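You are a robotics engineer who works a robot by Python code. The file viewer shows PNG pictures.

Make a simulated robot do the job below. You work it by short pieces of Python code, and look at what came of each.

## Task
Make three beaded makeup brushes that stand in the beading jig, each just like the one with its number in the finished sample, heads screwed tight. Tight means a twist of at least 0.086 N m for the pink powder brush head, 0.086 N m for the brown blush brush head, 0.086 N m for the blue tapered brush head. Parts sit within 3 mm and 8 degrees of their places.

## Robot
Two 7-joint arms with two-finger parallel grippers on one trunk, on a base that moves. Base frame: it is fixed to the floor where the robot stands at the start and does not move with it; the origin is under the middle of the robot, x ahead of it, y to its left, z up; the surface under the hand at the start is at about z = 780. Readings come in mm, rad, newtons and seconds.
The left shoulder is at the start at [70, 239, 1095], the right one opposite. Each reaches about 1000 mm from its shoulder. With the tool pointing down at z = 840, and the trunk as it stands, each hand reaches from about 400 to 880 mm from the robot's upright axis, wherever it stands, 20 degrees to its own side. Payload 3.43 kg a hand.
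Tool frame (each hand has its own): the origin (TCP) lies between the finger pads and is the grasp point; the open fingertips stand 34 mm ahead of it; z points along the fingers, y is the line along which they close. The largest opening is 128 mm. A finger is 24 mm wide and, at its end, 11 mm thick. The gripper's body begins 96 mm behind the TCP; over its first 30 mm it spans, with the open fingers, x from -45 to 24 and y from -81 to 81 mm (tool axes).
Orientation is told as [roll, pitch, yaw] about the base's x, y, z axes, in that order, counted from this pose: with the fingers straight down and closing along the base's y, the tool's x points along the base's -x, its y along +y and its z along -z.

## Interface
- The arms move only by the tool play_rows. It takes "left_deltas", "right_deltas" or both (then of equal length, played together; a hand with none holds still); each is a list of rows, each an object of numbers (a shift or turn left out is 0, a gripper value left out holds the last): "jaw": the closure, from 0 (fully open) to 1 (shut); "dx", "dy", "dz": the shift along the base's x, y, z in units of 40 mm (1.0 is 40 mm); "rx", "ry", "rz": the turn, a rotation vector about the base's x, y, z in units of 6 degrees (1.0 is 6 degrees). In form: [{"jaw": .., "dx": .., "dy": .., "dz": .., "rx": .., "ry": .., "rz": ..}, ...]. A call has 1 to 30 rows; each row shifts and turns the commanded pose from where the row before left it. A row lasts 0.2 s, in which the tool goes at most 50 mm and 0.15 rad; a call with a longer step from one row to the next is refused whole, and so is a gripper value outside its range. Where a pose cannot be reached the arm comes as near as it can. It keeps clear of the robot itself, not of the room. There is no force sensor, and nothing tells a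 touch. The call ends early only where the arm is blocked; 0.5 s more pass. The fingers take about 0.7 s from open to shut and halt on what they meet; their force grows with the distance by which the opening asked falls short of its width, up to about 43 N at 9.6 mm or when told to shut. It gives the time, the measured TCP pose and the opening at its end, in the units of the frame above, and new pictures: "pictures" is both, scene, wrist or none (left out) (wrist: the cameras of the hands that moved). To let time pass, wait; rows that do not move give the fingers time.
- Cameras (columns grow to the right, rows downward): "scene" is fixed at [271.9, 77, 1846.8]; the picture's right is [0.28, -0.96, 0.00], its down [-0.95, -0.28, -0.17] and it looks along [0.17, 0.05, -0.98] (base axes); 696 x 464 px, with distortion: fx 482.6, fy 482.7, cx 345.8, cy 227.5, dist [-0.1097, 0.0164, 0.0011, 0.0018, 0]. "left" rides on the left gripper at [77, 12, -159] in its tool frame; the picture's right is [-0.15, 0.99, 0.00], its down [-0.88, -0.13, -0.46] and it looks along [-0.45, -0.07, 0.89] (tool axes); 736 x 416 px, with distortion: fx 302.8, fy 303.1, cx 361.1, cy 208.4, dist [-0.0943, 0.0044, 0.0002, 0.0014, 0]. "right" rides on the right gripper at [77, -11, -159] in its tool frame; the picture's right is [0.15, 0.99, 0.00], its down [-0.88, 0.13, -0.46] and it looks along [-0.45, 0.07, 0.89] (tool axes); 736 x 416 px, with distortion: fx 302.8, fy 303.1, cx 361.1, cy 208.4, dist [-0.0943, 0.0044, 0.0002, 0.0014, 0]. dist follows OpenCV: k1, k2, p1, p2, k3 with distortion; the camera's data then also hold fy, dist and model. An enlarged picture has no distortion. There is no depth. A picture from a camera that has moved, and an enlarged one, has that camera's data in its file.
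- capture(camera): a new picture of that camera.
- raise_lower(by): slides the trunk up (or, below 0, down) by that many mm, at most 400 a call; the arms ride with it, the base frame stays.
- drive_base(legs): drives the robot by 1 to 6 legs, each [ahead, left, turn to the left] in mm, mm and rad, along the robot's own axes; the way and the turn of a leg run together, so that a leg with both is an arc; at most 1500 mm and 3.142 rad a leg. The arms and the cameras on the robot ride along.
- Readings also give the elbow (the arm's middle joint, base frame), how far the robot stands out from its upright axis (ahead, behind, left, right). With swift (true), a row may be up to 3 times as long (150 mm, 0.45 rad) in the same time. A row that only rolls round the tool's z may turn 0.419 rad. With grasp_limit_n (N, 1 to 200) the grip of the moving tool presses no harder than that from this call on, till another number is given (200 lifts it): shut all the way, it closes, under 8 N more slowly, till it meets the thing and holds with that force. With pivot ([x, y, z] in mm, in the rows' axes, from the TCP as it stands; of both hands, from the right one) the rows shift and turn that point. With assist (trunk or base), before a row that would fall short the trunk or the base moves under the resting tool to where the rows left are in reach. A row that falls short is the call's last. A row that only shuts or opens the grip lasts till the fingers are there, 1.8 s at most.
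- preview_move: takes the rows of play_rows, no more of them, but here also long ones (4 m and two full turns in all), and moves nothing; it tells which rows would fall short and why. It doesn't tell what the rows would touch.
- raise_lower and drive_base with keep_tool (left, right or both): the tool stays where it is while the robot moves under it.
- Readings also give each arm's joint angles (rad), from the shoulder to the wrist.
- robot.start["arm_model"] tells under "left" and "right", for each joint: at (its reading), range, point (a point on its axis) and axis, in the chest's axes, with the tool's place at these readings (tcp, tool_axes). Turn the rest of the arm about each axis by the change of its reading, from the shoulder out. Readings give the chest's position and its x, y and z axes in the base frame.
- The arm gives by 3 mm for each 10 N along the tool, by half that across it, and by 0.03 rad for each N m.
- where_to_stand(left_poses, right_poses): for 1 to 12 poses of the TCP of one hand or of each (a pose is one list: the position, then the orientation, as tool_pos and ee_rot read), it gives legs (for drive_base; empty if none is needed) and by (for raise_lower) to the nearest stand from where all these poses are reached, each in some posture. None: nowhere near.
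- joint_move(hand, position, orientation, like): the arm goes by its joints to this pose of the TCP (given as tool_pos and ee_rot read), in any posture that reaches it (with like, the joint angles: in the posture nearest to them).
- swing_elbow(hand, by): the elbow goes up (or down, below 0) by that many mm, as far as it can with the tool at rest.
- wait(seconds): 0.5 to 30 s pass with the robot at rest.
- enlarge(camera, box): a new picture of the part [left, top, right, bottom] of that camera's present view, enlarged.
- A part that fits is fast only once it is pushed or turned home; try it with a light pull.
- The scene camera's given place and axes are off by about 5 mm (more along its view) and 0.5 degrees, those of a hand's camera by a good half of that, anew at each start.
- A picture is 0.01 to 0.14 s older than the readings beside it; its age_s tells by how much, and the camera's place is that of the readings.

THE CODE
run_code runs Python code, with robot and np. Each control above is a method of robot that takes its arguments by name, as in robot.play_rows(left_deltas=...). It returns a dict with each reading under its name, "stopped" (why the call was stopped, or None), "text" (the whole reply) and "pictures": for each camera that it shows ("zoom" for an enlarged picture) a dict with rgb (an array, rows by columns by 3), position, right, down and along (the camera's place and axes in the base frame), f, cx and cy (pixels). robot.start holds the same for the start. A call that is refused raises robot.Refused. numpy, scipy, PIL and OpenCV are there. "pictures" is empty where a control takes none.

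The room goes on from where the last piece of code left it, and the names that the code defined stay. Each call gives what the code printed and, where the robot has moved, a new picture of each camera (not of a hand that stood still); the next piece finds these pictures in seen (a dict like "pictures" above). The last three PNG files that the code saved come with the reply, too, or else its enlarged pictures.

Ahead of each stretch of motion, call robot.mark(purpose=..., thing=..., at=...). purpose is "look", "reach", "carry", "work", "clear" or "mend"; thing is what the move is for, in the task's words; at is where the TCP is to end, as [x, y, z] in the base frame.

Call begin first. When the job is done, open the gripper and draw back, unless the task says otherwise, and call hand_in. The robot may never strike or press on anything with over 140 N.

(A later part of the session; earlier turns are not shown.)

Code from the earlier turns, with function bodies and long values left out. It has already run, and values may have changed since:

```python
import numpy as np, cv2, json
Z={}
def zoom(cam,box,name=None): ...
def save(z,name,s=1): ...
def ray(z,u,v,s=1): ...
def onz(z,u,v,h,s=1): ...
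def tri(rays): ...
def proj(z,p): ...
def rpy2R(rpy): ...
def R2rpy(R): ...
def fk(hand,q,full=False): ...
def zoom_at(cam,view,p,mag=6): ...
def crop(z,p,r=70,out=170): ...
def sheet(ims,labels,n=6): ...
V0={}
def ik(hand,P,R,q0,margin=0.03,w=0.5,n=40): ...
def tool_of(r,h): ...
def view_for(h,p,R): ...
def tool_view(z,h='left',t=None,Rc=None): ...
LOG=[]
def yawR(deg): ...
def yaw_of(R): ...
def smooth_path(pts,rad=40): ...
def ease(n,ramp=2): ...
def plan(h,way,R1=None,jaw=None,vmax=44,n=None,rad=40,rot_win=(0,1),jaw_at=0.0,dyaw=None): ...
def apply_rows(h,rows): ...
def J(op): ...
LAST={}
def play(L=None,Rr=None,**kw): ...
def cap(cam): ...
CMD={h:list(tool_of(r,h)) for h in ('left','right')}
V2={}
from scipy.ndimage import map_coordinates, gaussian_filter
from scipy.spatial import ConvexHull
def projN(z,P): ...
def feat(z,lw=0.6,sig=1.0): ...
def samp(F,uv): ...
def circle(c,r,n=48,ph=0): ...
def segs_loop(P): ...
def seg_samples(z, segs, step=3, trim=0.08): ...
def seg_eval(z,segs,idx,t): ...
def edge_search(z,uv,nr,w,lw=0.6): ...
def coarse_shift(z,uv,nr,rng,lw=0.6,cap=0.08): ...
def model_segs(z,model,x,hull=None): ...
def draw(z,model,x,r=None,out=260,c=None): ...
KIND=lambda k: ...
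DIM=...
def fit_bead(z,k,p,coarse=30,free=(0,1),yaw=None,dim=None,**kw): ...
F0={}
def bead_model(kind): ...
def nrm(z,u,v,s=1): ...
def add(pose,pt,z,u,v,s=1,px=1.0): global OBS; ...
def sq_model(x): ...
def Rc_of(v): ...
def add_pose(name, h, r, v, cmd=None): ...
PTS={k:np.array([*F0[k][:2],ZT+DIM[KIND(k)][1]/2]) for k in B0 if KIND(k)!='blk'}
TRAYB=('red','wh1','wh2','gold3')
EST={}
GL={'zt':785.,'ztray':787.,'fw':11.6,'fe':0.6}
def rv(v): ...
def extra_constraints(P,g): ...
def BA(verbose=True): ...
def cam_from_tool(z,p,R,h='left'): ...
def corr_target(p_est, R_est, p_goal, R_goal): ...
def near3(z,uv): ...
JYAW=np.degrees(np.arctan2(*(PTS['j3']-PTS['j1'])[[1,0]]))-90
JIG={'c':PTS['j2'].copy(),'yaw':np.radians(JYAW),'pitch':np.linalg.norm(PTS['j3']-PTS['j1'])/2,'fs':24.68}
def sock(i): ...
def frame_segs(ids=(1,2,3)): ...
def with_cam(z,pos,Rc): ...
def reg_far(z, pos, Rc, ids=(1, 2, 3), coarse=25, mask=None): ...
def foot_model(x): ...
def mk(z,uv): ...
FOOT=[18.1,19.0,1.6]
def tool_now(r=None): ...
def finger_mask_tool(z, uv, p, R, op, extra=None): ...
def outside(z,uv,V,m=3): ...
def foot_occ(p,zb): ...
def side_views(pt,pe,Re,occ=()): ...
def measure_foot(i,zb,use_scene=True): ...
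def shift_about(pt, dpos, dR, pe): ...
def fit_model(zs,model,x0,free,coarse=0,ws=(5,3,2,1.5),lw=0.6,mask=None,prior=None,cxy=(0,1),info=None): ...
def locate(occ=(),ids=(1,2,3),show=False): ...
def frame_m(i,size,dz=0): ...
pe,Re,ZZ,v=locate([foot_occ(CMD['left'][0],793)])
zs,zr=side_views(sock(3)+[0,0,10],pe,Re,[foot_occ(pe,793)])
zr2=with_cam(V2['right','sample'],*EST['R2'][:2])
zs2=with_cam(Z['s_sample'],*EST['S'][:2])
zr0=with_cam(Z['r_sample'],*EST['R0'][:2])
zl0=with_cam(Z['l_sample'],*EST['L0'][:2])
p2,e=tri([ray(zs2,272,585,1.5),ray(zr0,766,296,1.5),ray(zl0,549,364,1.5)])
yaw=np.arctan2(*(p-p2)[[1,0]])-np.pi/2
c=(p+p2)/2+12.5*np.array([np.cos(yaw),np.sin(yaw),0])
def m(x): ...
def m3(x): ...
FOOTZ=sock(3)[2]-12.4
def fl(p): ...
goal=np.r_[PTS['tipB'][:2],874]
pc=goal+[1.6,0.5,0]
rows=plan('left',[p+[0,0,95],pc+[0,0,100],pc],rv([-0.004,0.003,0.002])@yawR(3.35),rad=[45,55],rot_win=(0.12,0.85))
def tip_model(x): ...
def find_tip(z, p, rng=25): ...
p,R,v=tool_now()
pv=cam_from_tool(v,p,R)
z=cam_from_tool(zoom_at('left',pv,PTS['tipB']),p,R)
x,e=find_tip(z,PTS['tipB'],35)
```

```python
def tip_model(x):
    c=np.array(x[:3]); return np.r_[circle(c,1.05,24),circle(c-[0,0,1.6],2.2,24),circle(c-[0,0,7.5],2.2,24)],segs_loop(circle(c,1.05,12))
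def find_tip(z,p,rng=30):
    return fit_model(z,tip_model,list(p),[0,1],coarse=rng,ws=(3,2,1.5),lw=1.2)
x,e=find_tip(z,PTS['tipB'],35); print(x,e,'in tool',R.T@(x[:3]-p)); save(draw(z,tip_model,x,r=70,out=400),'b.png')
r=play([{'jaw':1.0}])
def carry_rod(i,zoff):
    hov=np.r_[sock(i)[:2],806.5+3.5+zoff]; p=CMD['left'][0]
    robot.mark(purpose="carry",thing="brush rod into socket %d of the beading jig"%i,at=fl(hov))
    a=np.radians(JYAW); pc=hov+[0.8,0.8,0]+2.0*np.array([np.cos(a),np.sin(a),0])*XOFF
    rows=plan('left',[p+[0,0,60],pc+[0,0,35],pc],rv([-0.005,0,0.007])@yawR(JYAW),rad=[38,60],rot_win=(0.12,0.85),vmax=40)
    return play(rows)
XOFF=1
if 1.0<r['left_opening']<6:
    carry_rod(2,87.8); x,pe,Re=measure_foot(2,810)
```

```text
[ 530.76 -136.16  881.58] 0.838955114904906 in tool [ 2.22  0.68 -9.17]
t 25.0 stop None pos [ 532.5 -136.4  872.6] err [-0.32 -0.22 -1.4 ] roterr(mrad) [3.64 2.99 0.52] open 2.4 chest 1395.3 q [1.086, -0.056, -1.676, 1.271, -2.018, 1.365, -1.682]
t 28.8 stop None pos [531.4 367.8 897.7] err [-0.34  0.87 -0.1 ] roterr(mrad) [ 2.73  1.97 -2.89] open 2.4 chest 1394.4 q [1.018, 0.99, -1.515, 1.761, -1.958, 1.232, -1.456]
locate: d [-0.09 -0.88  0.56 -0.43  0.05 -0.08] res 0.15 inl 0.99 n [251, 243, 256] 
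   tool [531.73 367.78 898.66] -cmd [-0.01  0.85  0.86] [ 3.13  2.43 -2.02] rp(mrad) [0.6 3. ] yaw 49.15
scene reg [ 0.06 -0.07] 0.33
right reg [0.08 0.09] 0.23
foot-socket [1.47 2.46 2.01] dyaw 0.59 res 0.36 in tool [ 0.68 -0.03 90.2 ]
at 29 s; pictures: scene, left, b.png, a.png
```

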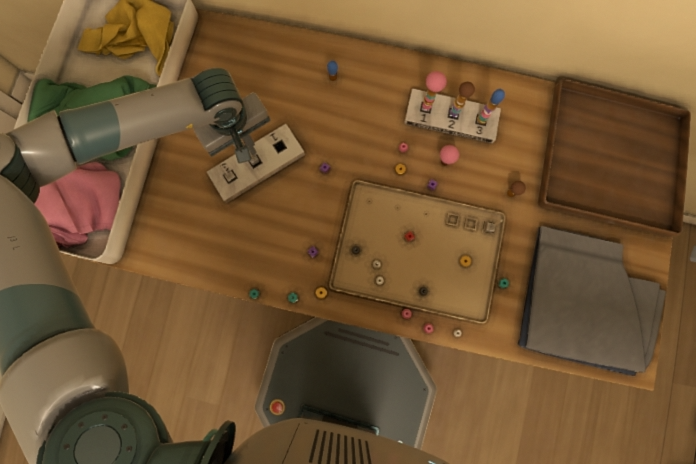

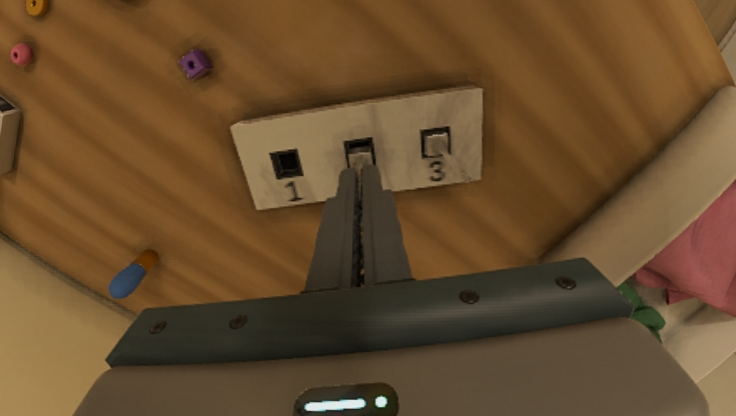

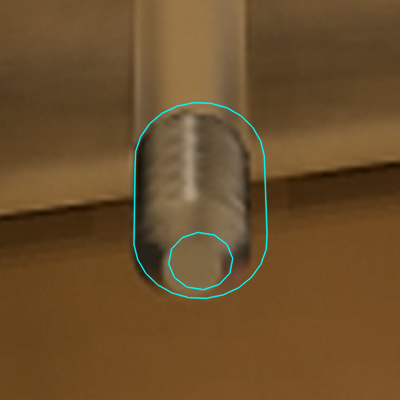

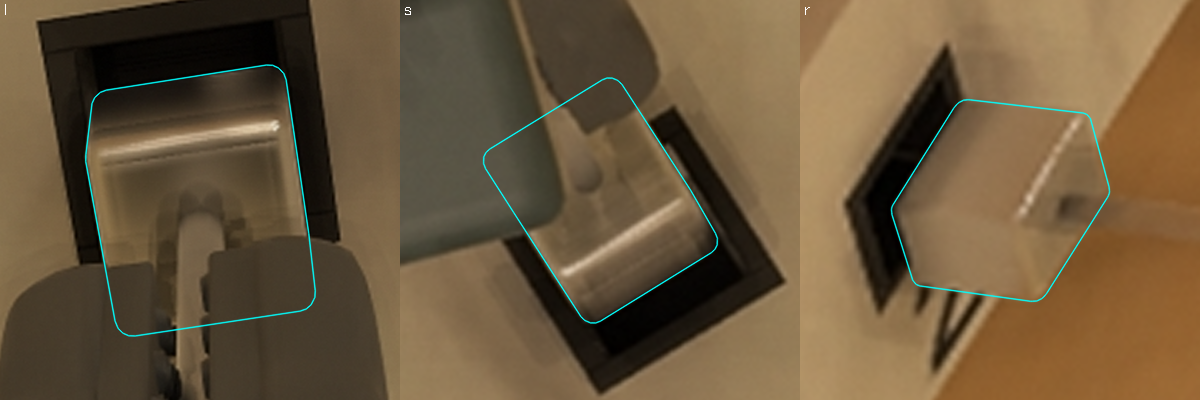

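```python
def tip_model(x):
    c=np.array(x[:3]); return np.r_[circle(c,1.0,24),circle(c-[0,0,1.5],1.97,24),circle(c-[0,0,7.5],1.97,24)],segs_loop(circle(c,1.0,12))
def align_foot(i,x,pe,h=1.2):
    dR=rv([0,0,JIG['yaw']-x[3]])
    pc,Rc=shift_about(x[:3],sock(i)+[0,0,h]-x[:3],dR,pe)
    return play(plan('left',[pc],Rc,n=1))
align_foot(2,x,pe); x,pe,Re=measure_foot(2,807.7)
```

```text
t 29.6 stop None pos [530.2 365.2 896.8] err [-0.09  0.73 -0.19] roterr(mrad) [ 4.91  1.37 -1.55] open 2.4 chest 1394.4 q [1.014, 0.986, -1.517, 1.766, -1.963, 1.234, -1.456]
locate: d [-0.65 -0.33  0.39 -0.36  0.16  0.74] res 0.16 inl 0.96 n [237, 217, 247] 
   tool [530.06 364.82 897.29] -cmd [-0.22  0.35  0.29] [ 4.    2.97 -0.54] rp(mrad) [1.59 2.74] yaw 48.65
scene reg [ 0.08 -0.08] 0.3
right reg [ 0.14 -0.02] 0.16
foot-socket [-0.28 -0.53  0.78] dyaw -0.14 res 0.35 in tool [ 0.77 -0.08 90.04]
at 30 s; pictures: scene, left, a.png
```

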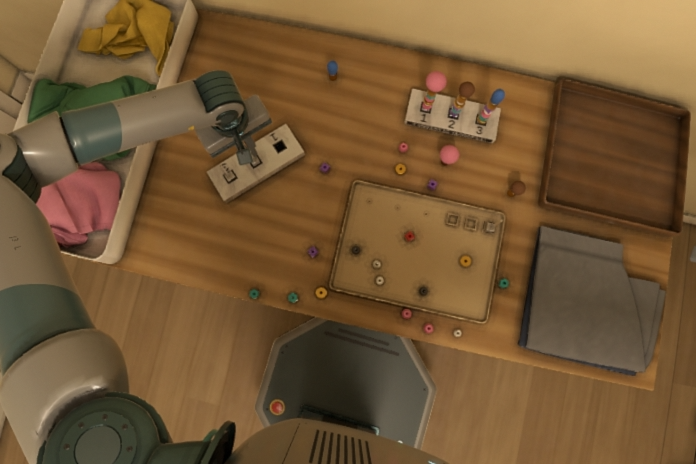

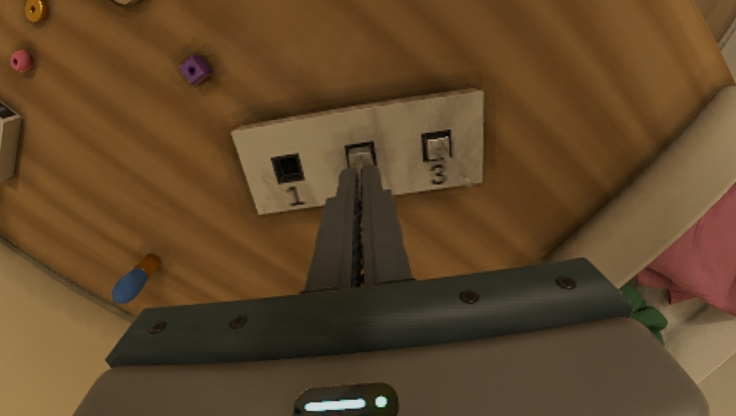

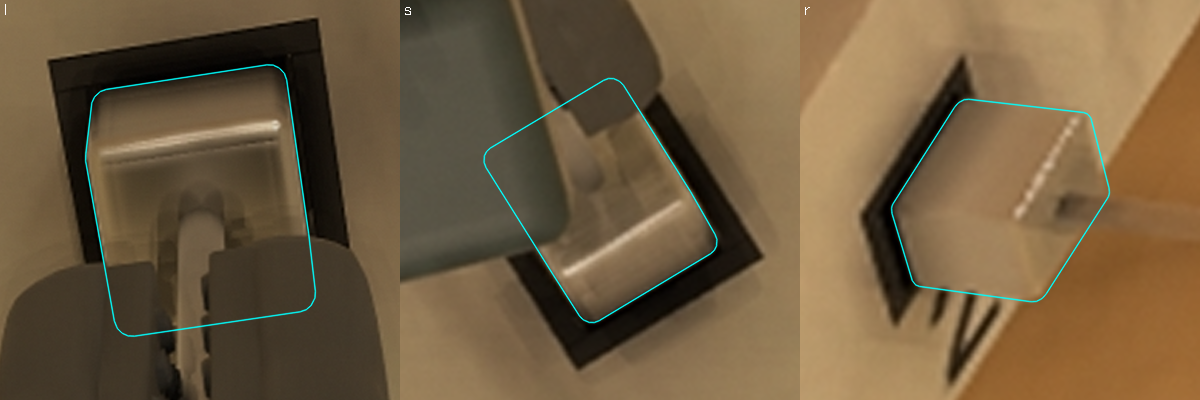

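```python
def insert_foot(i,x):
    d=sock(i)-x[:3]; tot=x[2]-FOOTZ
    robot.mark(purpose="work",thing="press brush rod home in socket %d"%i,at=fl([*sock(i)[:2],884]))
    play([dict(dx=d[0]/40,dy=d[1]/40,dz=-0.3/40),dict(dz=-1.7/40),dict(dz=-2/40)])
    p,R,v=tool_now(); lag=p[2]-CMD['left'][0][2]; print('lag',lag)
    if lag>2.0: return False
    rest=tot-4+3.2
    play([dict(dz=-rest*k/40) for k in(0.35,0.35,0.2,0.1)])
    pe,Re,ZZ,v=locate([foot_occ(CMD['left'][0],793)])
    zs,zr=side_views(sock(i)+[0,0,10],pe,Re,[foot_occ(pe,793)])
    def m3(x): return foot_model([*sock(i)[:2],FOOTZ,JIG['yaw'],*FOOT])[0],frame_segs([i])
    save(sheet([draw(z,m3,None,out=400) for z in (ZZ[i],zs,zr)],'lsr',3),'a.png'); return True
insert_foot(2,x)
```

```text
t 30.6 stop None pos [529.9 363.9 892.5] err [-0.67 -1.09 -0.49] roterr(mrad) [ 6.41  0.05 -1.54] open 2.4 chest 1394.4 q [1.009, 0.984, -1.518, 1.759, -1.97, 1.227, -1.456]
lag -0.42993959663226633
t 31.6 stop None pos [528.2 364.5 883.8] err [-2.37 -0.49  3.19] roterr(mrad) [ 3.59 -0.13 -1.54] open 2.4 chest 1394.6 q [0.995, 0.976, -1.52, 1.74, -1.977, 1.21, -1.463]
locate: d [ 0.17  0.14 -0.15 -0.04  0.07 -0.07] res 0.2 inl 0.98 n [253, 91, 236] 
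   tool [529.51 365.43 883.9 ] -cmd [-1.05  0.43  3.29] [ 3.55  1.   -0.38] rp(mrad) [-0.18  1.77] yaw 48.65
scene reg [ 0.1  -0.14] 0.27
right reg [ 0.47 -0.2 ] 0.27
at 32 s; pictures: scene, left, a.png
```

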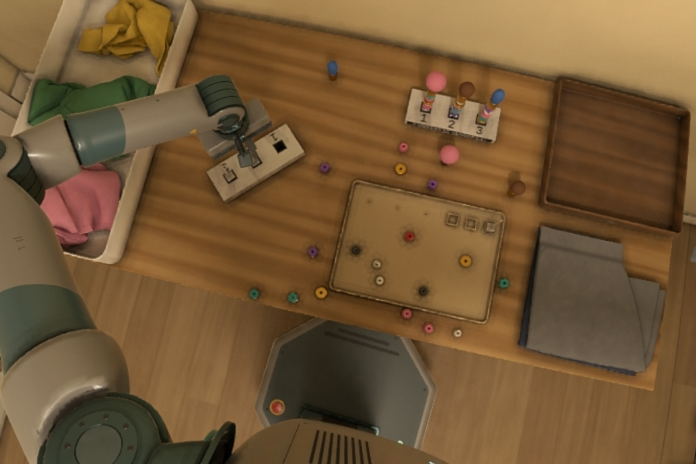

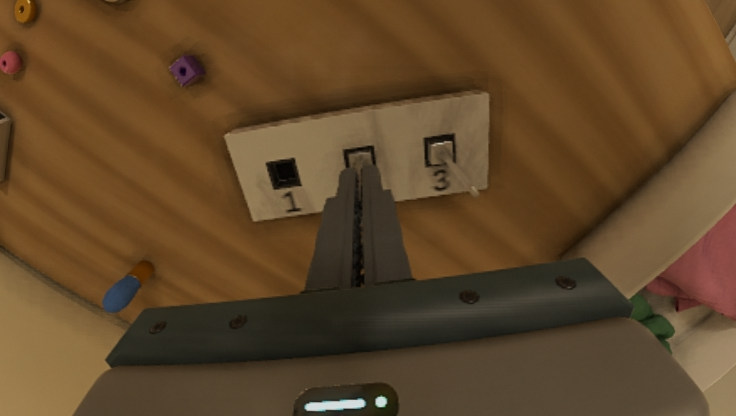

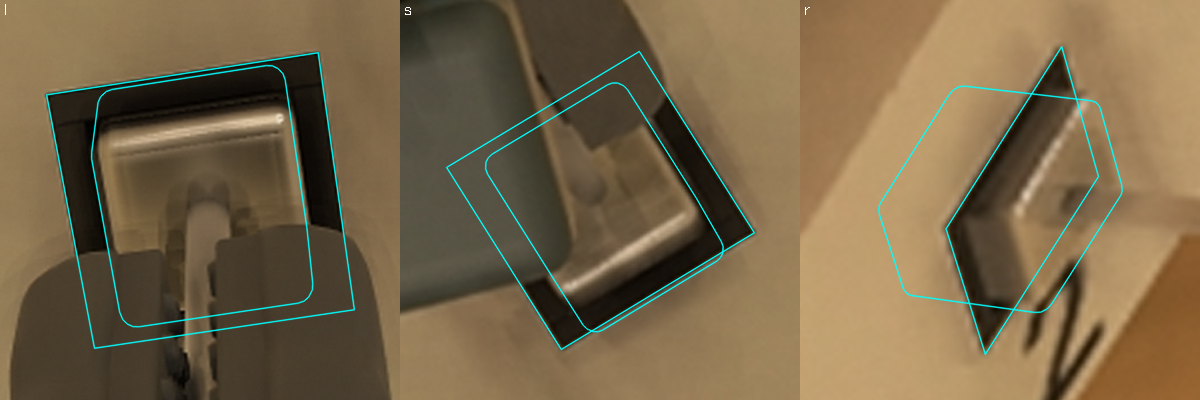

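```python
robot.mark(purpose="clear",thing="second brush rod",at=[530,365,950])
play([dict(dz=3/40),dict(jaw=J(26))])
goal=np.r_[PTS['tipC'][:2],873]
robot.mark(purpose="reach",thing="third brush rod",at=fl(goal))
pc=goal+[0,0.6,1.0]; p=CMD['left'][0]
rows=plan('left',[p+[0,0,95],pc+[0,0,100],pc],rv([-0.004,0.0,0.0])@yawR(3.35),rad=[45,55],rot_win=(0.12,0.85))
print(len(rows)); r=play(rows)
p,R,v=tool_now(); pv=cam_from_tool(v,p,R)
z=cam_from_tool(zoom_at('left',pv,PTS['tipC']),p,R); x,e=find_tip(z,PTS['tipC'],35)
print(x,e,'tool',p,'in tool',R.T@(x[:3]-p))
save(draw(z,tip_model,x,r=70,out=400),'a.png')
```

```text
t 33.0 stop None pos [529.1 365.8 883.1] err [-1.47  0.81 -0.51] roterr(mrad) [-0.08  1.77  0.46] open 25.5 chest 1394.9 q [0.993, 0.977, -1.52, 1.742, -1.976, 1.204, -1.463]
18
t 37.9 stop None pos [ 531.6 -179.7  872.8] err [-2.04 -1.63 -1.2 ] roterr(mrad) [-0.99 -0.29 -1.47] open 25.5 chest 1393.0 q [1.089, -0.159, -1.686, 1.15, -2.002, 1.349, -1.702]
[ 533.85 -178.26  881.62] 0.30755533406690094 tool [ 532.24 -179.43  873.45] in tool [-1.67  1.05 -8.18]
at 38 s; pictures: scene, left, a.png
```

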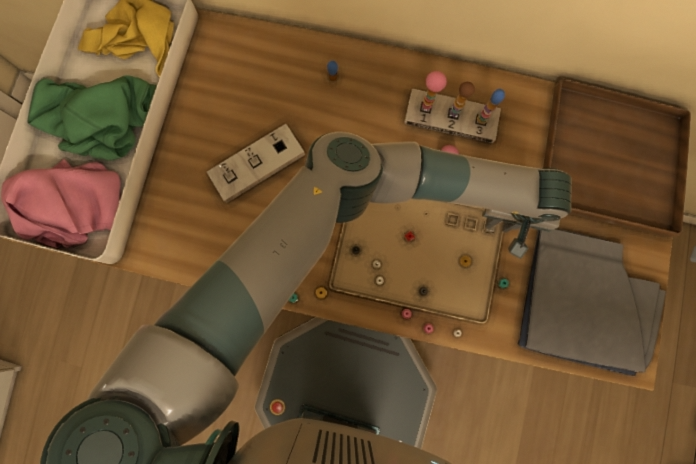

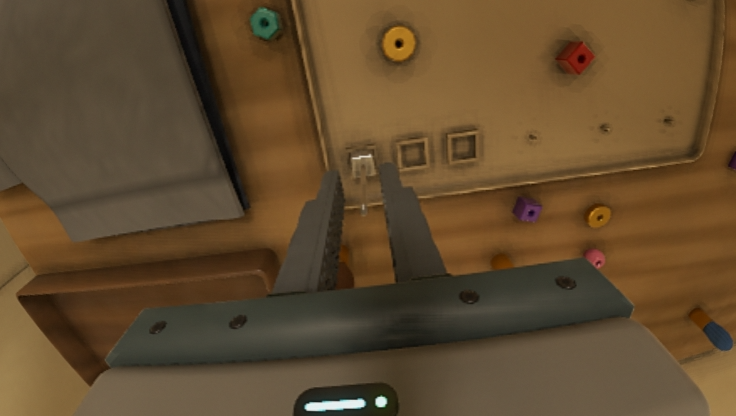

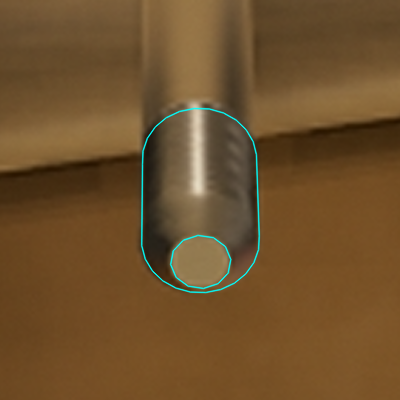

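```python
d=x[:3]-p
r=play([dict(dx=d[0]/40,dy=d[1]/40,jaw=J(12)),{'jaw':1.0}])
XOFF=-0.3
if 1.0<r['left_opening']<6:
    carry_rod(1,88.5); x,pe,Re=measure_foot(1,809.5)
```

```text
t 38.4 stop None pos [ 532.9 -178.5  872. ] err [-2.36 -1.61 -2.  ] roterr(mrad) [ 0.89  1.82 -1.47] open 2.3 chest 1393.0 q [1.091, -0.159, -1.684, 1.148, -1.998, 1.349, -1.705]
t 42.2 stop None pos [576.7 322.4 897.7] err [-2.23  0.13 -0.8 ] roterr(mrad) [ 7.92 -1.2  -4.88] open 2.3 chest 1394.1 q [1.049, 0.85, -1.501, 1.648, -1.951, 1.279, -1.443]
locate: d [-0.95 -0.56  0.52  0.    0.91  0.67] res 0.22 inl 0.98 n [175, 306, 273] 
   tool [577.11 321.77 897.89] -cmd [-1.81 -0.5  -0.61] [ 8.6  -0.75 -4.09] rp(mrad) [ 1.78 -3.22] yaw 49.03
scene reg [-0.05  0.18] 0.19
right reg [0.09 0.2 ] 0.2
foot-socket [-0.18  1.42  1.2 ] dyaw 0.24 res 0.25 in tool [-1.7  -0.06 90.23]
at 42 s; pictures: scene, left, a.png
```

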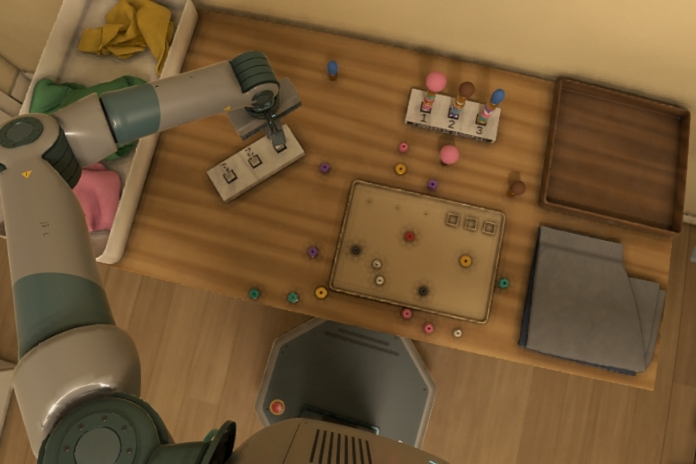

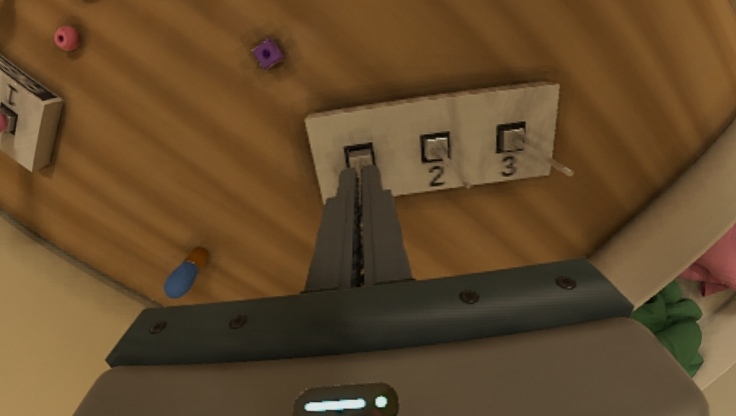

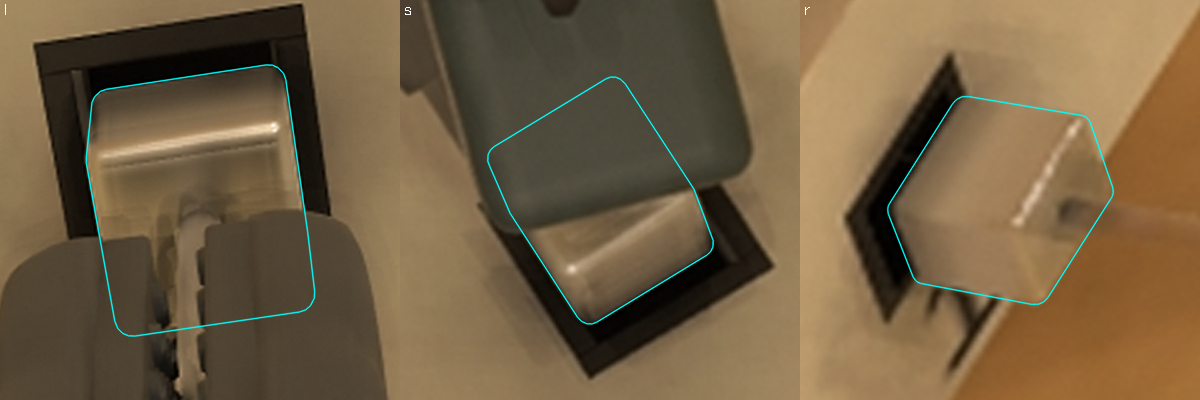

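```python
print(insert_foot(1,x))
```

```text
t 43.5 stop None pos [578.3 319.4 893.9] err [-0.81 -1.45 -0.6 ] roterr(mrad) [ 8.68 -1.87 -7.88] open 2.3 chest 1394.1 q [1.045, 0.843, -1.503, 1.641, -1.955, 1.276, -1.443]
lag -0.8211066118219605
t 44.5 stop None pos [578.  320.1 884.3] err [-1.11 -0.75  2.6 ] roterr(mrad) [ 8.68 -1.87 -7.88] open 2.3 chest 1394.1 q [1.031, 0.834, -1.506, 1.62, -1.965, 1.258, -1.45]
locate: d [-0.26 -0.16 -0.69 -0.45 -0.16  1.08] res 0.17 inl 1.0 n [53, 236, 228] 
   tool [577.44 319.77 883.76] -cmd [-1.67 -1.08  2.06] [ 8.19 -1.16 -5.11] rp(mrad) [ 1.21 -3.17] yaw 48.97
scene reg [-0.07  0.16] 0.23
right reg [0.31 0.12] 0.21
True
at 44 s; pictures: scene, left, a.png
```

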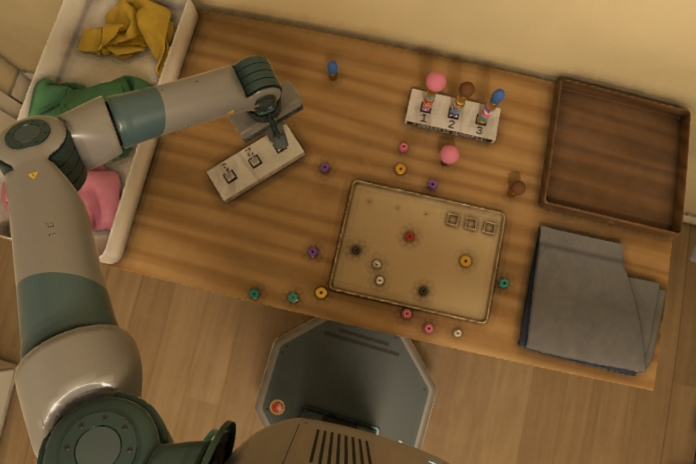

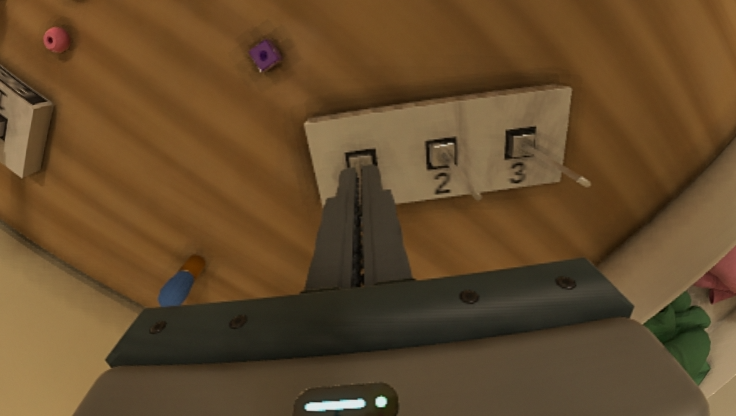

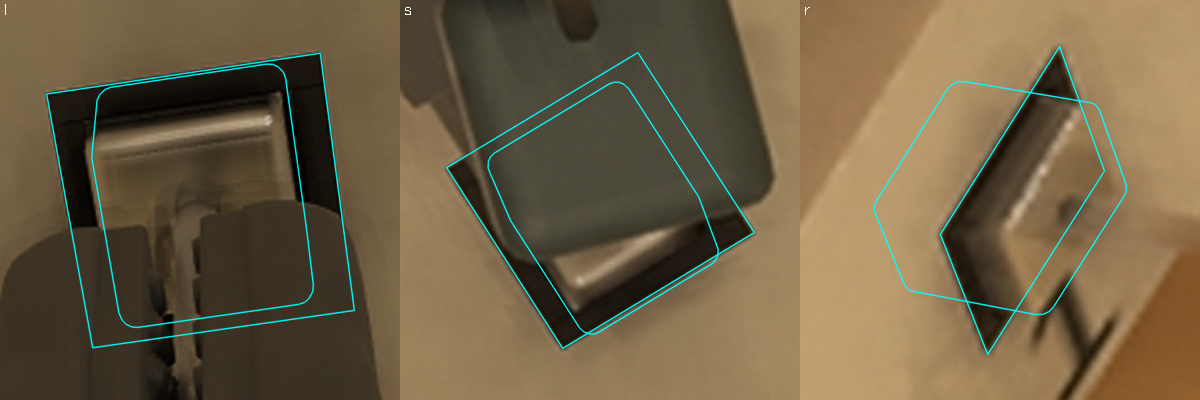

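```python
SV=with_cam(robot.start['pictures']['scene'],*EST['S'][:2]); RV=with_cam(robot.start['pictures']['right'],*EST['R2'][:2])
zt=with_cam(Z['s_tray'],*EST['S'][:2])
def rrect(c,yaw,a,b,r,n=5):
    P=[]
    for k,(sx,sy) in enumerate(((1,1),(-1,1),(-1,-1),(1,-1))):
        for t in np.linspace(0,np.pi/2,n): P.append([sx*(a-r)+r*np.cos(t+k*np.pi/2),sy*(b-r)+r*np.sin(t+k*np.pi/2),0])
    return np.array(c)+np.array(P)@rv([0,0,yaw]).T
cs=[onz(zt,*uv,793) for uv in ((141,28),(581,122),(525,444),(72,340))]; print(np.array(cs))
tray_model=lambda x:(None,segs_loop(rrect(x[:3],x[3],x[4],x[5],10)))
c=np.mean(cs,0); TR=np.array([*c,np.radians(3.4),(np.linalg.norm(cs[0]-cs[3])+np.linalg.norm(cs[1]-cs[2]))/4,(np.linalg.norm(cs[0]-cs[1])+np.linalg.norm(cs[3]-cs[2]))/4]); print(TR)
ims=[draw(zt,tray_model,TR,r=300,out=600)]
HZ={}
for k,p in (('pink',[645,-62,820]),('brown',[617,-215,820]),('blue',[790,262,820])):
    HZ[k,'s']=with_cam(zoom_at('scene',SV,p),*EST['S'][:2]); HZ[k,'r']=with_cam(zoom_at('right',RV,p),*EST['R2'][:2])
save(ims[0],'a.png')
save(sheet([crop(HZ[k,c],p,r=140,out=400) for c in 'sr' for k,p in (('pink',[645,-62,820]),('brown',[617,-215,820]),('blue',[790,262,820]))],range(6),3),'b.png')
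```

```text
[[ 554.98  142.85  793.  ]
 [ 578.28 -209.05  793.  ]
 [ 325.21 -223.98  793.  ]
 [ 304.36  125.26  793.  ]]
[440.71 -41.23 793.     0.06 126.19 175.63]
at 44 s; pictures: a.png, b.png
```

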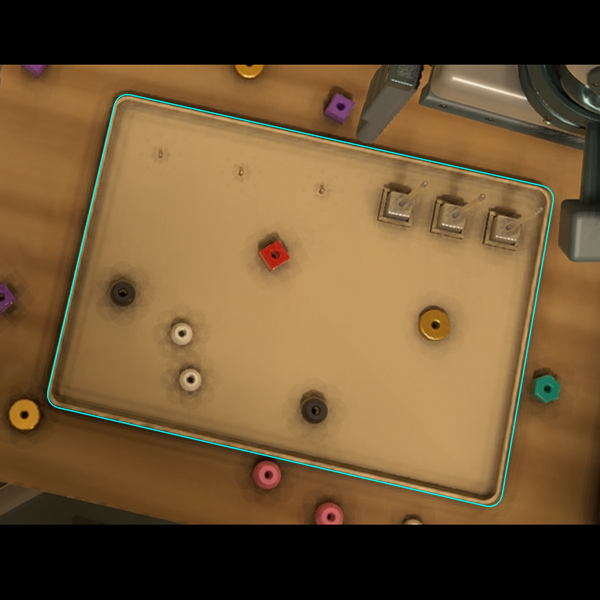

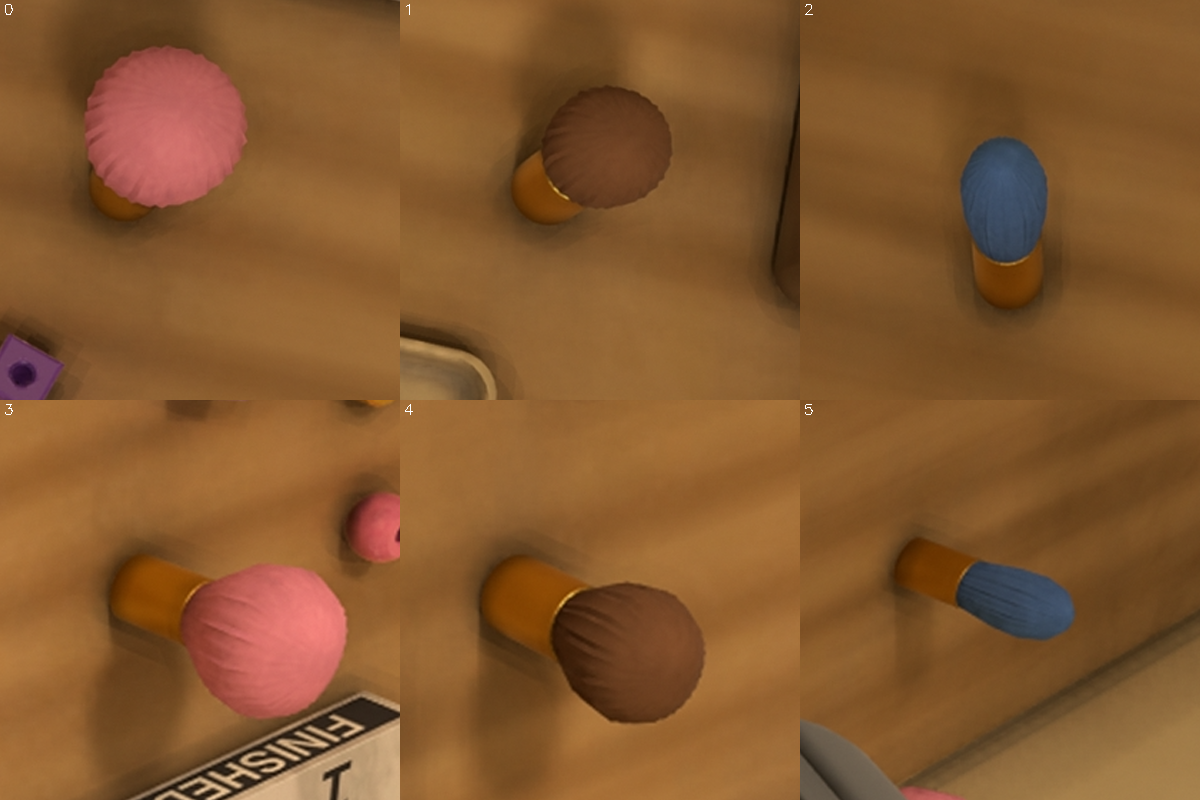

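```python
ZT=GL['zt']; ZTRAY=GL['ztray']
# head: x,y,z(bottom),ferrule r,ferrule h,total h, r at 5 stations
ST=np.array([0.2,0.4,0.6,0.75,0.88,0.97])
def head_profile(x):
    fr,fh,H=x[3:6]; return np.r_[fh,fh+ST*(H-fh),H],np.r_[fr*0.97,x[6:12],0.6]
def head_parts(x):
    c=np.array(x[:3]); fr,fh=x[3:5]; zz,rr=head_profile(x)
    return np.r_[circle(c,fr,32),circle(c+[0,0,fh],fr,32)], np.concatenate([circle(c+[0,0,a],b,32) for a,b in zip(zz,rr)])
def make_head_model(z,x0):
    A,B=head_parts(x0); ha=ConvexHull(projN(z,A)).vertices; hb=ConvexHull(projN(z,B)).vertices
    return ha,hb
def head_segs(z,x,h=None):
    A,B=head_parts(x)
    if h is None:
        pa,pb=projN(z,A),projN(z,B); ha=ConvexHull(pa).vertices; hb=ConvexHull(pb).vertices
        Hb=cv2.convexHull(pb.astype(np.float32))
        ia=[(a,b) for a,b in zip(ha,np.roll(ha,-1)) if not(a>=32 and b>=32)]
        h=(ia,list(zip(hb,np.roll(hb,-1))))
    return [(A[a],A[b]) for a,b in h[0]]+[(B[a],B[b]) for a,b in h[1]],h
_ms=model_segs
def model_segs(z,model,x,hull=None):
    if getattr(model,'custom',False): return model(z,x,hull)
    return _ms(z,model,x,hull)
head_segs.custom=True
HEAD={}; ims=[]
for k,x0 in (('pink',[641,-61,ZT,9.5,30,72,14,19,21,19.5,14,7]),('brown',[613,-213,ZT,9.5,30,66,12,15,16.5,15,11,5]),('blue',[789,261,ZT,9.5,30,72,10.5,11.7,11.5,10,7,3.5])):
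    zs=[HZ[k,'s'],HZ[k,'r']]; x=np.array(x0,float)
    x,e=fit_model(zs,head_segs,x,[0,1],coarse=20,ws=(10,6))
    x00=x.copy()
    x,e=fit_model(zs,head_segs,x,[0,1,3,4,5,6,7,8,9,10,11],ws=(10,8,6,4,3,2),prior=lambda y:(y[3:]-x00[3:])/np.r_[1,3,6,[3]*6])
    HEAD[k]=x; print(k,x,e); ims+=[draw(z,head_segs,x,out=400) for z in zs]
save(sheet(ims[::2]+ims[1::2],range(6),3),'a.png')
BP={k:np.r_[PTS[k][:2],(ZTRAY if k in TRAYB else ZT)] for k in PTS if KIND(k) in DIM}
for k in ('blk1','blk2'): BP[k]=np.r_[onz(with_cam(V0['scene',k],*EST['S'][:2]),*projN(V0['scene',k],F0[k][:3])[0],801)[:2],ZTRAY]
rim=np.concatenate([np.linspace(a,b,40) for a,b in segs_loop(rrect(TR[:3],TR[3],TR[4],TR[5],10))+segs_loop(rrect(TR[:3],TR[3],TR[4]-6,TR[5]-6,6))])[:,:2]
def clearance(k,yaw,op,gone=()):
    c=BP[k][:2]; a=np.radians(yaw); Rm=np.array([[np.cos(a),np.sin(a)],[-np.sin(a),np.cos(a)]])
    def d(P,rad,th=11):
        q=(np.atleast_2d(P)-c)@Rm.T; dx=np.maximum(np.abs(q[:,0])-12,0); ay=np.abs(q[:,1]); dy=np.maximum(np.maximum(op/2-ay,ay-op/2-th),0)
        return (np.hypot(dx,dy)-rad).min()
    o=[d(rim,0)]+[d(BP[j][:2],12) for j in BP if j!=k and j not in gone]+[d(HEAD[h][:2],HEAD[h][6:].max(),22) for h in HEAD]
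    return min(o)
for k in BP:
    kd=KIND(k)
    if kd in('red','blk'): continue
    op=DIM[kd][0]+14
    if kd=='purp': ys=[y for y in np.degrees(F0[k][3])+90*np.arange(-3,4) if -35<y<150]
    elif kd=='teal': ys=[y for y in np.degrees(F0[k][3])+30+60*np.arange(-4,4) if -35<y<150]
    else: ys=range(-15,136,15)
    print(k,BP[k],[(int(round(y)),int(clearance(k,y,op))) for y in ys])
```

```text
pink [656.72 -46.3  781.24   9.3   26.67  69.3   14.    19.36  21.14  19.83  16.92   7.  ] 0.36791936624170685
brown [ 618.83 -203.43  781.24    9.27   29.7    66.74   12.44   14.99   15.95   15.63   11.      5.  ] 0.9481723386722609
blue [786.81 259.53 781.24   9.27  26.73  69.53  10.66  11.84  12.15  10.88   8.84   3.37] 0.2514261651811542
teal1 [249.57 278.03 781.24] [(19, 44), (79, 54), (139, 47)]
teal2 [265.38 195.02 781.24] [(23, 22), (83, 28), (143, 31)]
gold1 [292.81 139.55 781.24] [(-15, 5), (0, 0), (15, 0), (30, 0), (45, 0), (60, 0), (75, 0), (90, 0), (105, 5), (120, 11), (135, 16)]
purp1 [373.24 182.22 781.24] [(-28, 22), (62, 27)]
purp2 [562.65 211.37 781.24] [(-19, 44), (71, 59)]
pink1 [659.99  53.94 781.24] [(-15, 23), (0, 27), (15, 28), (30, 23), (45, 16), (60, 10), (75, 8), (90, 9), (105, 10), (120, 8), (135, 10)]
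gold2 [609.46  47.13 781.24] [(-15, 23), (0, 28), (15, 28), (30, 23), (45, 16), (60, 9), (75, 6), (90, 8), (105, 8), (120, 6), (135, 9)]
purp3 [593.13 -31.04 781.24] [(-14, 7), (76, 0)]
wh1 [385.49  40.97 784.67] [(-15, 2), (0, 8), (15, 12), (30, 15), (45, 10), (60, 5), (75, 0), (90, -5), (105, -3), (120, -2), (135, -4)]
wh2 [353.43  25.04 784.67] [(-15, 2), (0, 8), (15, 12), (30, 14), (45, 10), (60, 5), (75, 0), (90, -5), (105, -3), (120, -2), (135, -4)]
gold3 [ 446.69 -144.59  784.67] [(-15, 34), (0, 35), (15, 34), (30, 34), (45, 35), (60, 39), (75, 45), (90, 52), (105, 48), (120, 42), (135, 37)]
teal3 [ 422.9  -238.12  781.24] [(4, 0), (64, 0), (124, 0)]
pink2 [300.88 -50.02 781.24] [(-15, 0), (0, 0), (15, 0), (30, 0), (45, 0), (60, 0), (75, 0), (90, 0), (105, 0), (120, 0), (135, 0)]
pink3 [ 283.94 -103.    781.24] [(-15, 13), (0, 12), (15, 13), (30, 10), (45, 6), (60, 4), (75, 4), (90, 5), (105, 4), (120, 4), (135, 6)]
wh3 [ 291.74 -166.74  781.24] [(-15, 10), (0, 16), (15, 12), (30, 7), (45, 4), (60, 2), (75, 1), (90, 2), (105, 1), (120, 1), (135, 2)]
at 44 s; pictures: a.png
```

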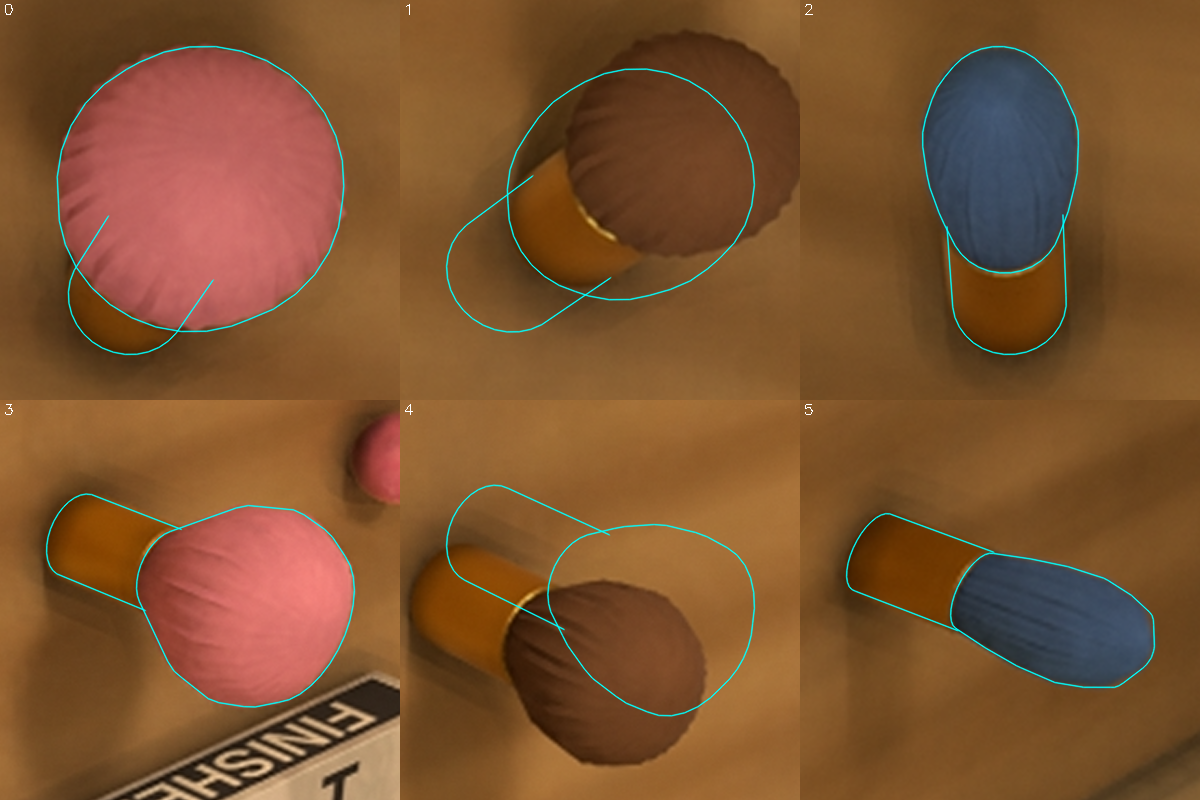

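```python
x,e=fit_model([HZ['brown','s'],HZ['brown','r']],head_segs,[632,-213,ZT,9.3,26.7,62,12,15,16,15,12,5],[0,1],coarse=20,ws=(10,6)); x00=x.copy()
x,e=fit_model([HZ['brown','s'],HZ['brown','r']],head_segs,x,[0,1,3,4,5,6,7,8,9,10,11],ws=(10,8,6,4,3,2),prior=lambda y:(y[3:]-x00[3:])/np.r_[1,3,6,[3]*6]); HEAD['brown']=x; print(x,e)
TIPZ=890.8; TOPZ=FOOTZ+19.0
STACK={1:[],2:[],3:[]}; GONE=set(); TIP={i:np.r_[sock(i)[:2],TIPZ] for i in(1,2,3)}
def stack_top(i): return TOPZ+sum(DIM[KIND(k)][1] for k in STACK[i])
HEADS_ON={}
def obstacles(skip=()):
    O=[]
    for i in(1,2,3):
        if i in skip: continue
        O.append((f'rod{i}',*sock(i)[:2],3,TIPZ+1)); O.append((f'stack{i}',*sock(i)[:2],13,stack_top(i)))
        if i in HEADS_ON: h=HEAD[HEADS_ON[i]]; O.append((f'head{i}',*sock(i)[:2],h[6:].max(),882+h[5]))
    for h,x in HEAD.items():
        if h not in skip and h not in HEADS_ON.values(): O.append((h,*x[:2],x[6:].max(),x[2]+x[5]))
    for j in range(3): O.append((f'sample{j+1}',761.9+4.4*j,29-64.8*j,22,953))
    for k,p in BP.items():
        if k not in GONE and k not in skip: O.append((k,*p[:2],12,p[2]+DIM[KIND(k)][1]))
    return O
def check(rows,op,below=0,skip=(),half=13):
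    p,R=CMD['left']; save_=CMD['left']; poses=[(p,R)]
    for i in range(len(rows)): poses.append(tuple(apply_rows('left',rows[:i+1])))
    boxes=[((-half,half),(-op/2-12,op/2+12),34+below),((-13,13),(-op/2-22,op/2+22),0),((-48,28),(-84,84),-96),((55,105),(-12,36),-130)]
    best={}
    for (p0,Ra),(p1,Rb) in zip(poses[:-1],poses[1:]):
        for t in np.linspace(0,1,6):
            p=p0+(p1-p0)*t; R=Ra if t<0.5 else Rb
            for nm,ox,oy,orad,oz in obstacles(skip):
                q=R.T@(np.array([ox,oy,oz])-p)
                for bx,by,bz in boxes:
                    dh=np.hypot(max(bx[0]-q[0],q[0]-bx[1],0),max(by[0]-q[1],q[1]-by[1],0))-orad; dv=q[2]-bz
                    d=np.hypot(max(dh,0),max(dv,0)) if (dh>0 or dv>0) else max(dh,dv)
                    best[nm]=min(best.get(nm,999),d)
    o=sorted(best.items(),key=lambda a:a[1])[:3]; print('clearance',[(a,round(b,1)) for a,b in o]); return o[0][1]
GRIPH={'gold':2.0,'wh':2.2,'pink':2.5,'teal':2.5,'purp':3.0}   # fingertip height above the bead's underside
BIAS=np.array([-1.2,-0.7,-0.7]); RBIAS=np.array([0.004,0.0,-0.003])   # true minus commanded, on average
def cmd_for(p,yaw): return np.array(p,float)-BIAS, rv(-RBIAS)@yawR(yaw)
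def xdir(yaw): a=np.radians(yaw); return np.array([np.cos(a),np.sin(a),0])
CUR={}
def leave_pts(p,tgt,ztop=962,zend=None):
    # straight up off the rod, stay high till the jig is left behind
    d=np.r_[tgt[:2]-p[:2],0]; L=np.linalg.norm(d); d/=L; far=0
    for i in (1,2,3):
        q=np.r_[sock(i)[:2]-p[:2],0]; a=q@d
        if np.linalg.norm(q-a*d)<55: far=max(far,a)
    return d,L,far
def plan_to_bead(k,yaw,off=0,gap=14,zapp=55):
    kd=KIND(k); op=DIM[kd][0]+gap
    g=BP[k]+[0,0,34+GRIPH[kd]]+off*xdir(yaw); pc,Rc=cmd_for(g+[0,0,2.0],yaw); p=CMD['left'][0]
    d,L,far=leave_pts(p,pc); way=[np.r_[p[:2],962]]; rad=[33]
    if far>20: way.append(np.r_[p[:2],950]+d*min(far+35,L*0.7)); rad.append(40)
    way+=[pc+[0,0,zapp],pc]; rad.append(min(35,zapp-22))
    path,s=smooth_path([p]+way,rad); u0=min((930-p[2])/s[-1],0.5) if p[2]<930 else 0
    rows=plan('left',way,Rc,rad=rad,rot_win=(max(u0,0),1-25/s[-1]),jaw=J(op),jaw_at=max(u0,0))
    CUR.update(k=k,kd=kd,yaw=yaw,off=off,op=op,goal=g)
    return rows
rows=plan_to_bead('pink1',10); print(len(rows)); check(rows,35,skip=('pink1',1))
print(robot.preview_move(left_deltas=rows)['text'])
for k,yaw,offs in (('pink2',3.4,(0,-2,-3,-4)),('teal3',93.5,(0,-2)),('purp3',-13.5,(0,2))):
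    for o in offs:
        b=BP[k].copy(); BP[k]=b+o*xdir(yaw); print(k,o,clearance(k,yaw,DIM[KIND(k)][0]+14)); BP[k]=b
```

```text
[ 628.64 -211.16  781.24    9.46   25.53   61.55   12.     14.76   16.01   15.04   12.75    5.  ] 0.3152334838407499
12
clearance [('sample1', np.float64(23.3)), ('rod2', np.float64(23.5)), ('sample2', np.float64(24.0))]
every row is in reach
pink2 0 1.9129310957846037
pink2 -2 3.9129310957845824
pink2 -3 4.9129310957846
pink2 -4 5.912931095784618
teal3 0 7.81011918255485
teal3 -2 9.810119182554864
purp3 0 7.424948152894086
purp3 2 9.318448577589617
at 44 s; pictures: scene
```

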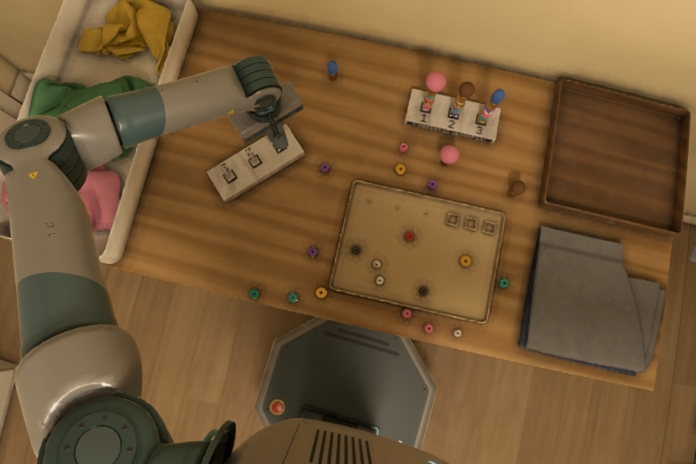

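```python
def goto_bead(k,yaw,from_rod,**kw):
    rows=plan_to_bead(k,yaw,**kw)
    c=check(rows,CUR['op'],skip=(k,from_rod)); assert c>3
    robot.mark(purpose="reach",thing=NAME[CUR['kd']],at=fl(CUR['goal']))
    r=play(rows); assert r['stopped'] is None
    return measure_loose()
NAME={'pink':'pink round bead','wh':'white pearl bead','gold':'gold disc bead','teal':'teal hexagon bead','purp':'purple cube bead'}
def measure_loose():
    k,kd=CUR['k'],CUR['kd']; p,R,v=tool_now(); pv=cam_from_tool(v,p,R); op=LAST['r']['left_opening']
    top=BP[k]+[0,0,DIM[kd][1]]; z=cam_from_tool(zoom_at('left',pv,top),p,R); m=bead_model(kd)
    mk=lambda z,uv:finger_mask_tool(z,uv,p,R,op)
    fr=[0,1]+([3] if kd in('purp','teal') else [])
    x,e=fit_model(z,m,[*top,F0[k][3],*DIM[kd]],fr,coarse=35,ws=(6,4,3,2),mask=mk)
    x2,e2=fit_model(z,m,x,fr+[4],ws=(4,3,2),mask=mk)
    print('bead',x[:3],'-map',x[:2]-BP[k][:2],'yaw',np.degrees(x[3]).round(1),'size',x2[4].round(2),'res',round(e,2),'tool',p,'bead-tool',x[:2]-p[:2],'tips above base',(p[2]-34-BP[k][2]).round(2))
    xx=x.copy(); xx[6]=3.0; CUR.update(x=x,p=p,R=R,z=z,im=draw(z,m,xx,r=200,out=400))
    save(CUR['im'],'a.png'); return x
robot.mark(purpose="clear",thing="third brush rod",at=[578,321,950])
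play([dict(dz=2.5/40),dict(jaw=J(30))])
x=goto_bead('pink1',0,1)
```

```text
t 45.5 stop None pos [578.1 321.3 884.9] err [-1.01  0.45  0.7 ] roterr(mrad) [ 5.76 -0.65 -6.88] open 29.4 chest 1394.1 q [1.031, 0.838, -1.503, 1.621, -1.96, 1.257, -1.454]
clearance [('rod2', np.float64(23.5)), ('gold2', np.float64(26.7)), ('sample1', np.float64(30.0))]
t 48.4 stop None pos [659.3  54.5 818.4] err [-1.89 -0.14 -2.04] roterr(mrad) [ 2.  1. -2.] open 34.7 chest 1393.2 q [1.066, 0.183, -1.611, 1.025, -1.944, 1.204, -2.22]
bead [659.71  54.34 797.74] -map [-0.28  0.4 ] yaw 0.0 size 21.03 res 0.4 tool [659.95  54.26 818.74] bead-tool [-0.24  0.08] tips above base 3.5
at 48 s; pictures: scene, left, a.png
```

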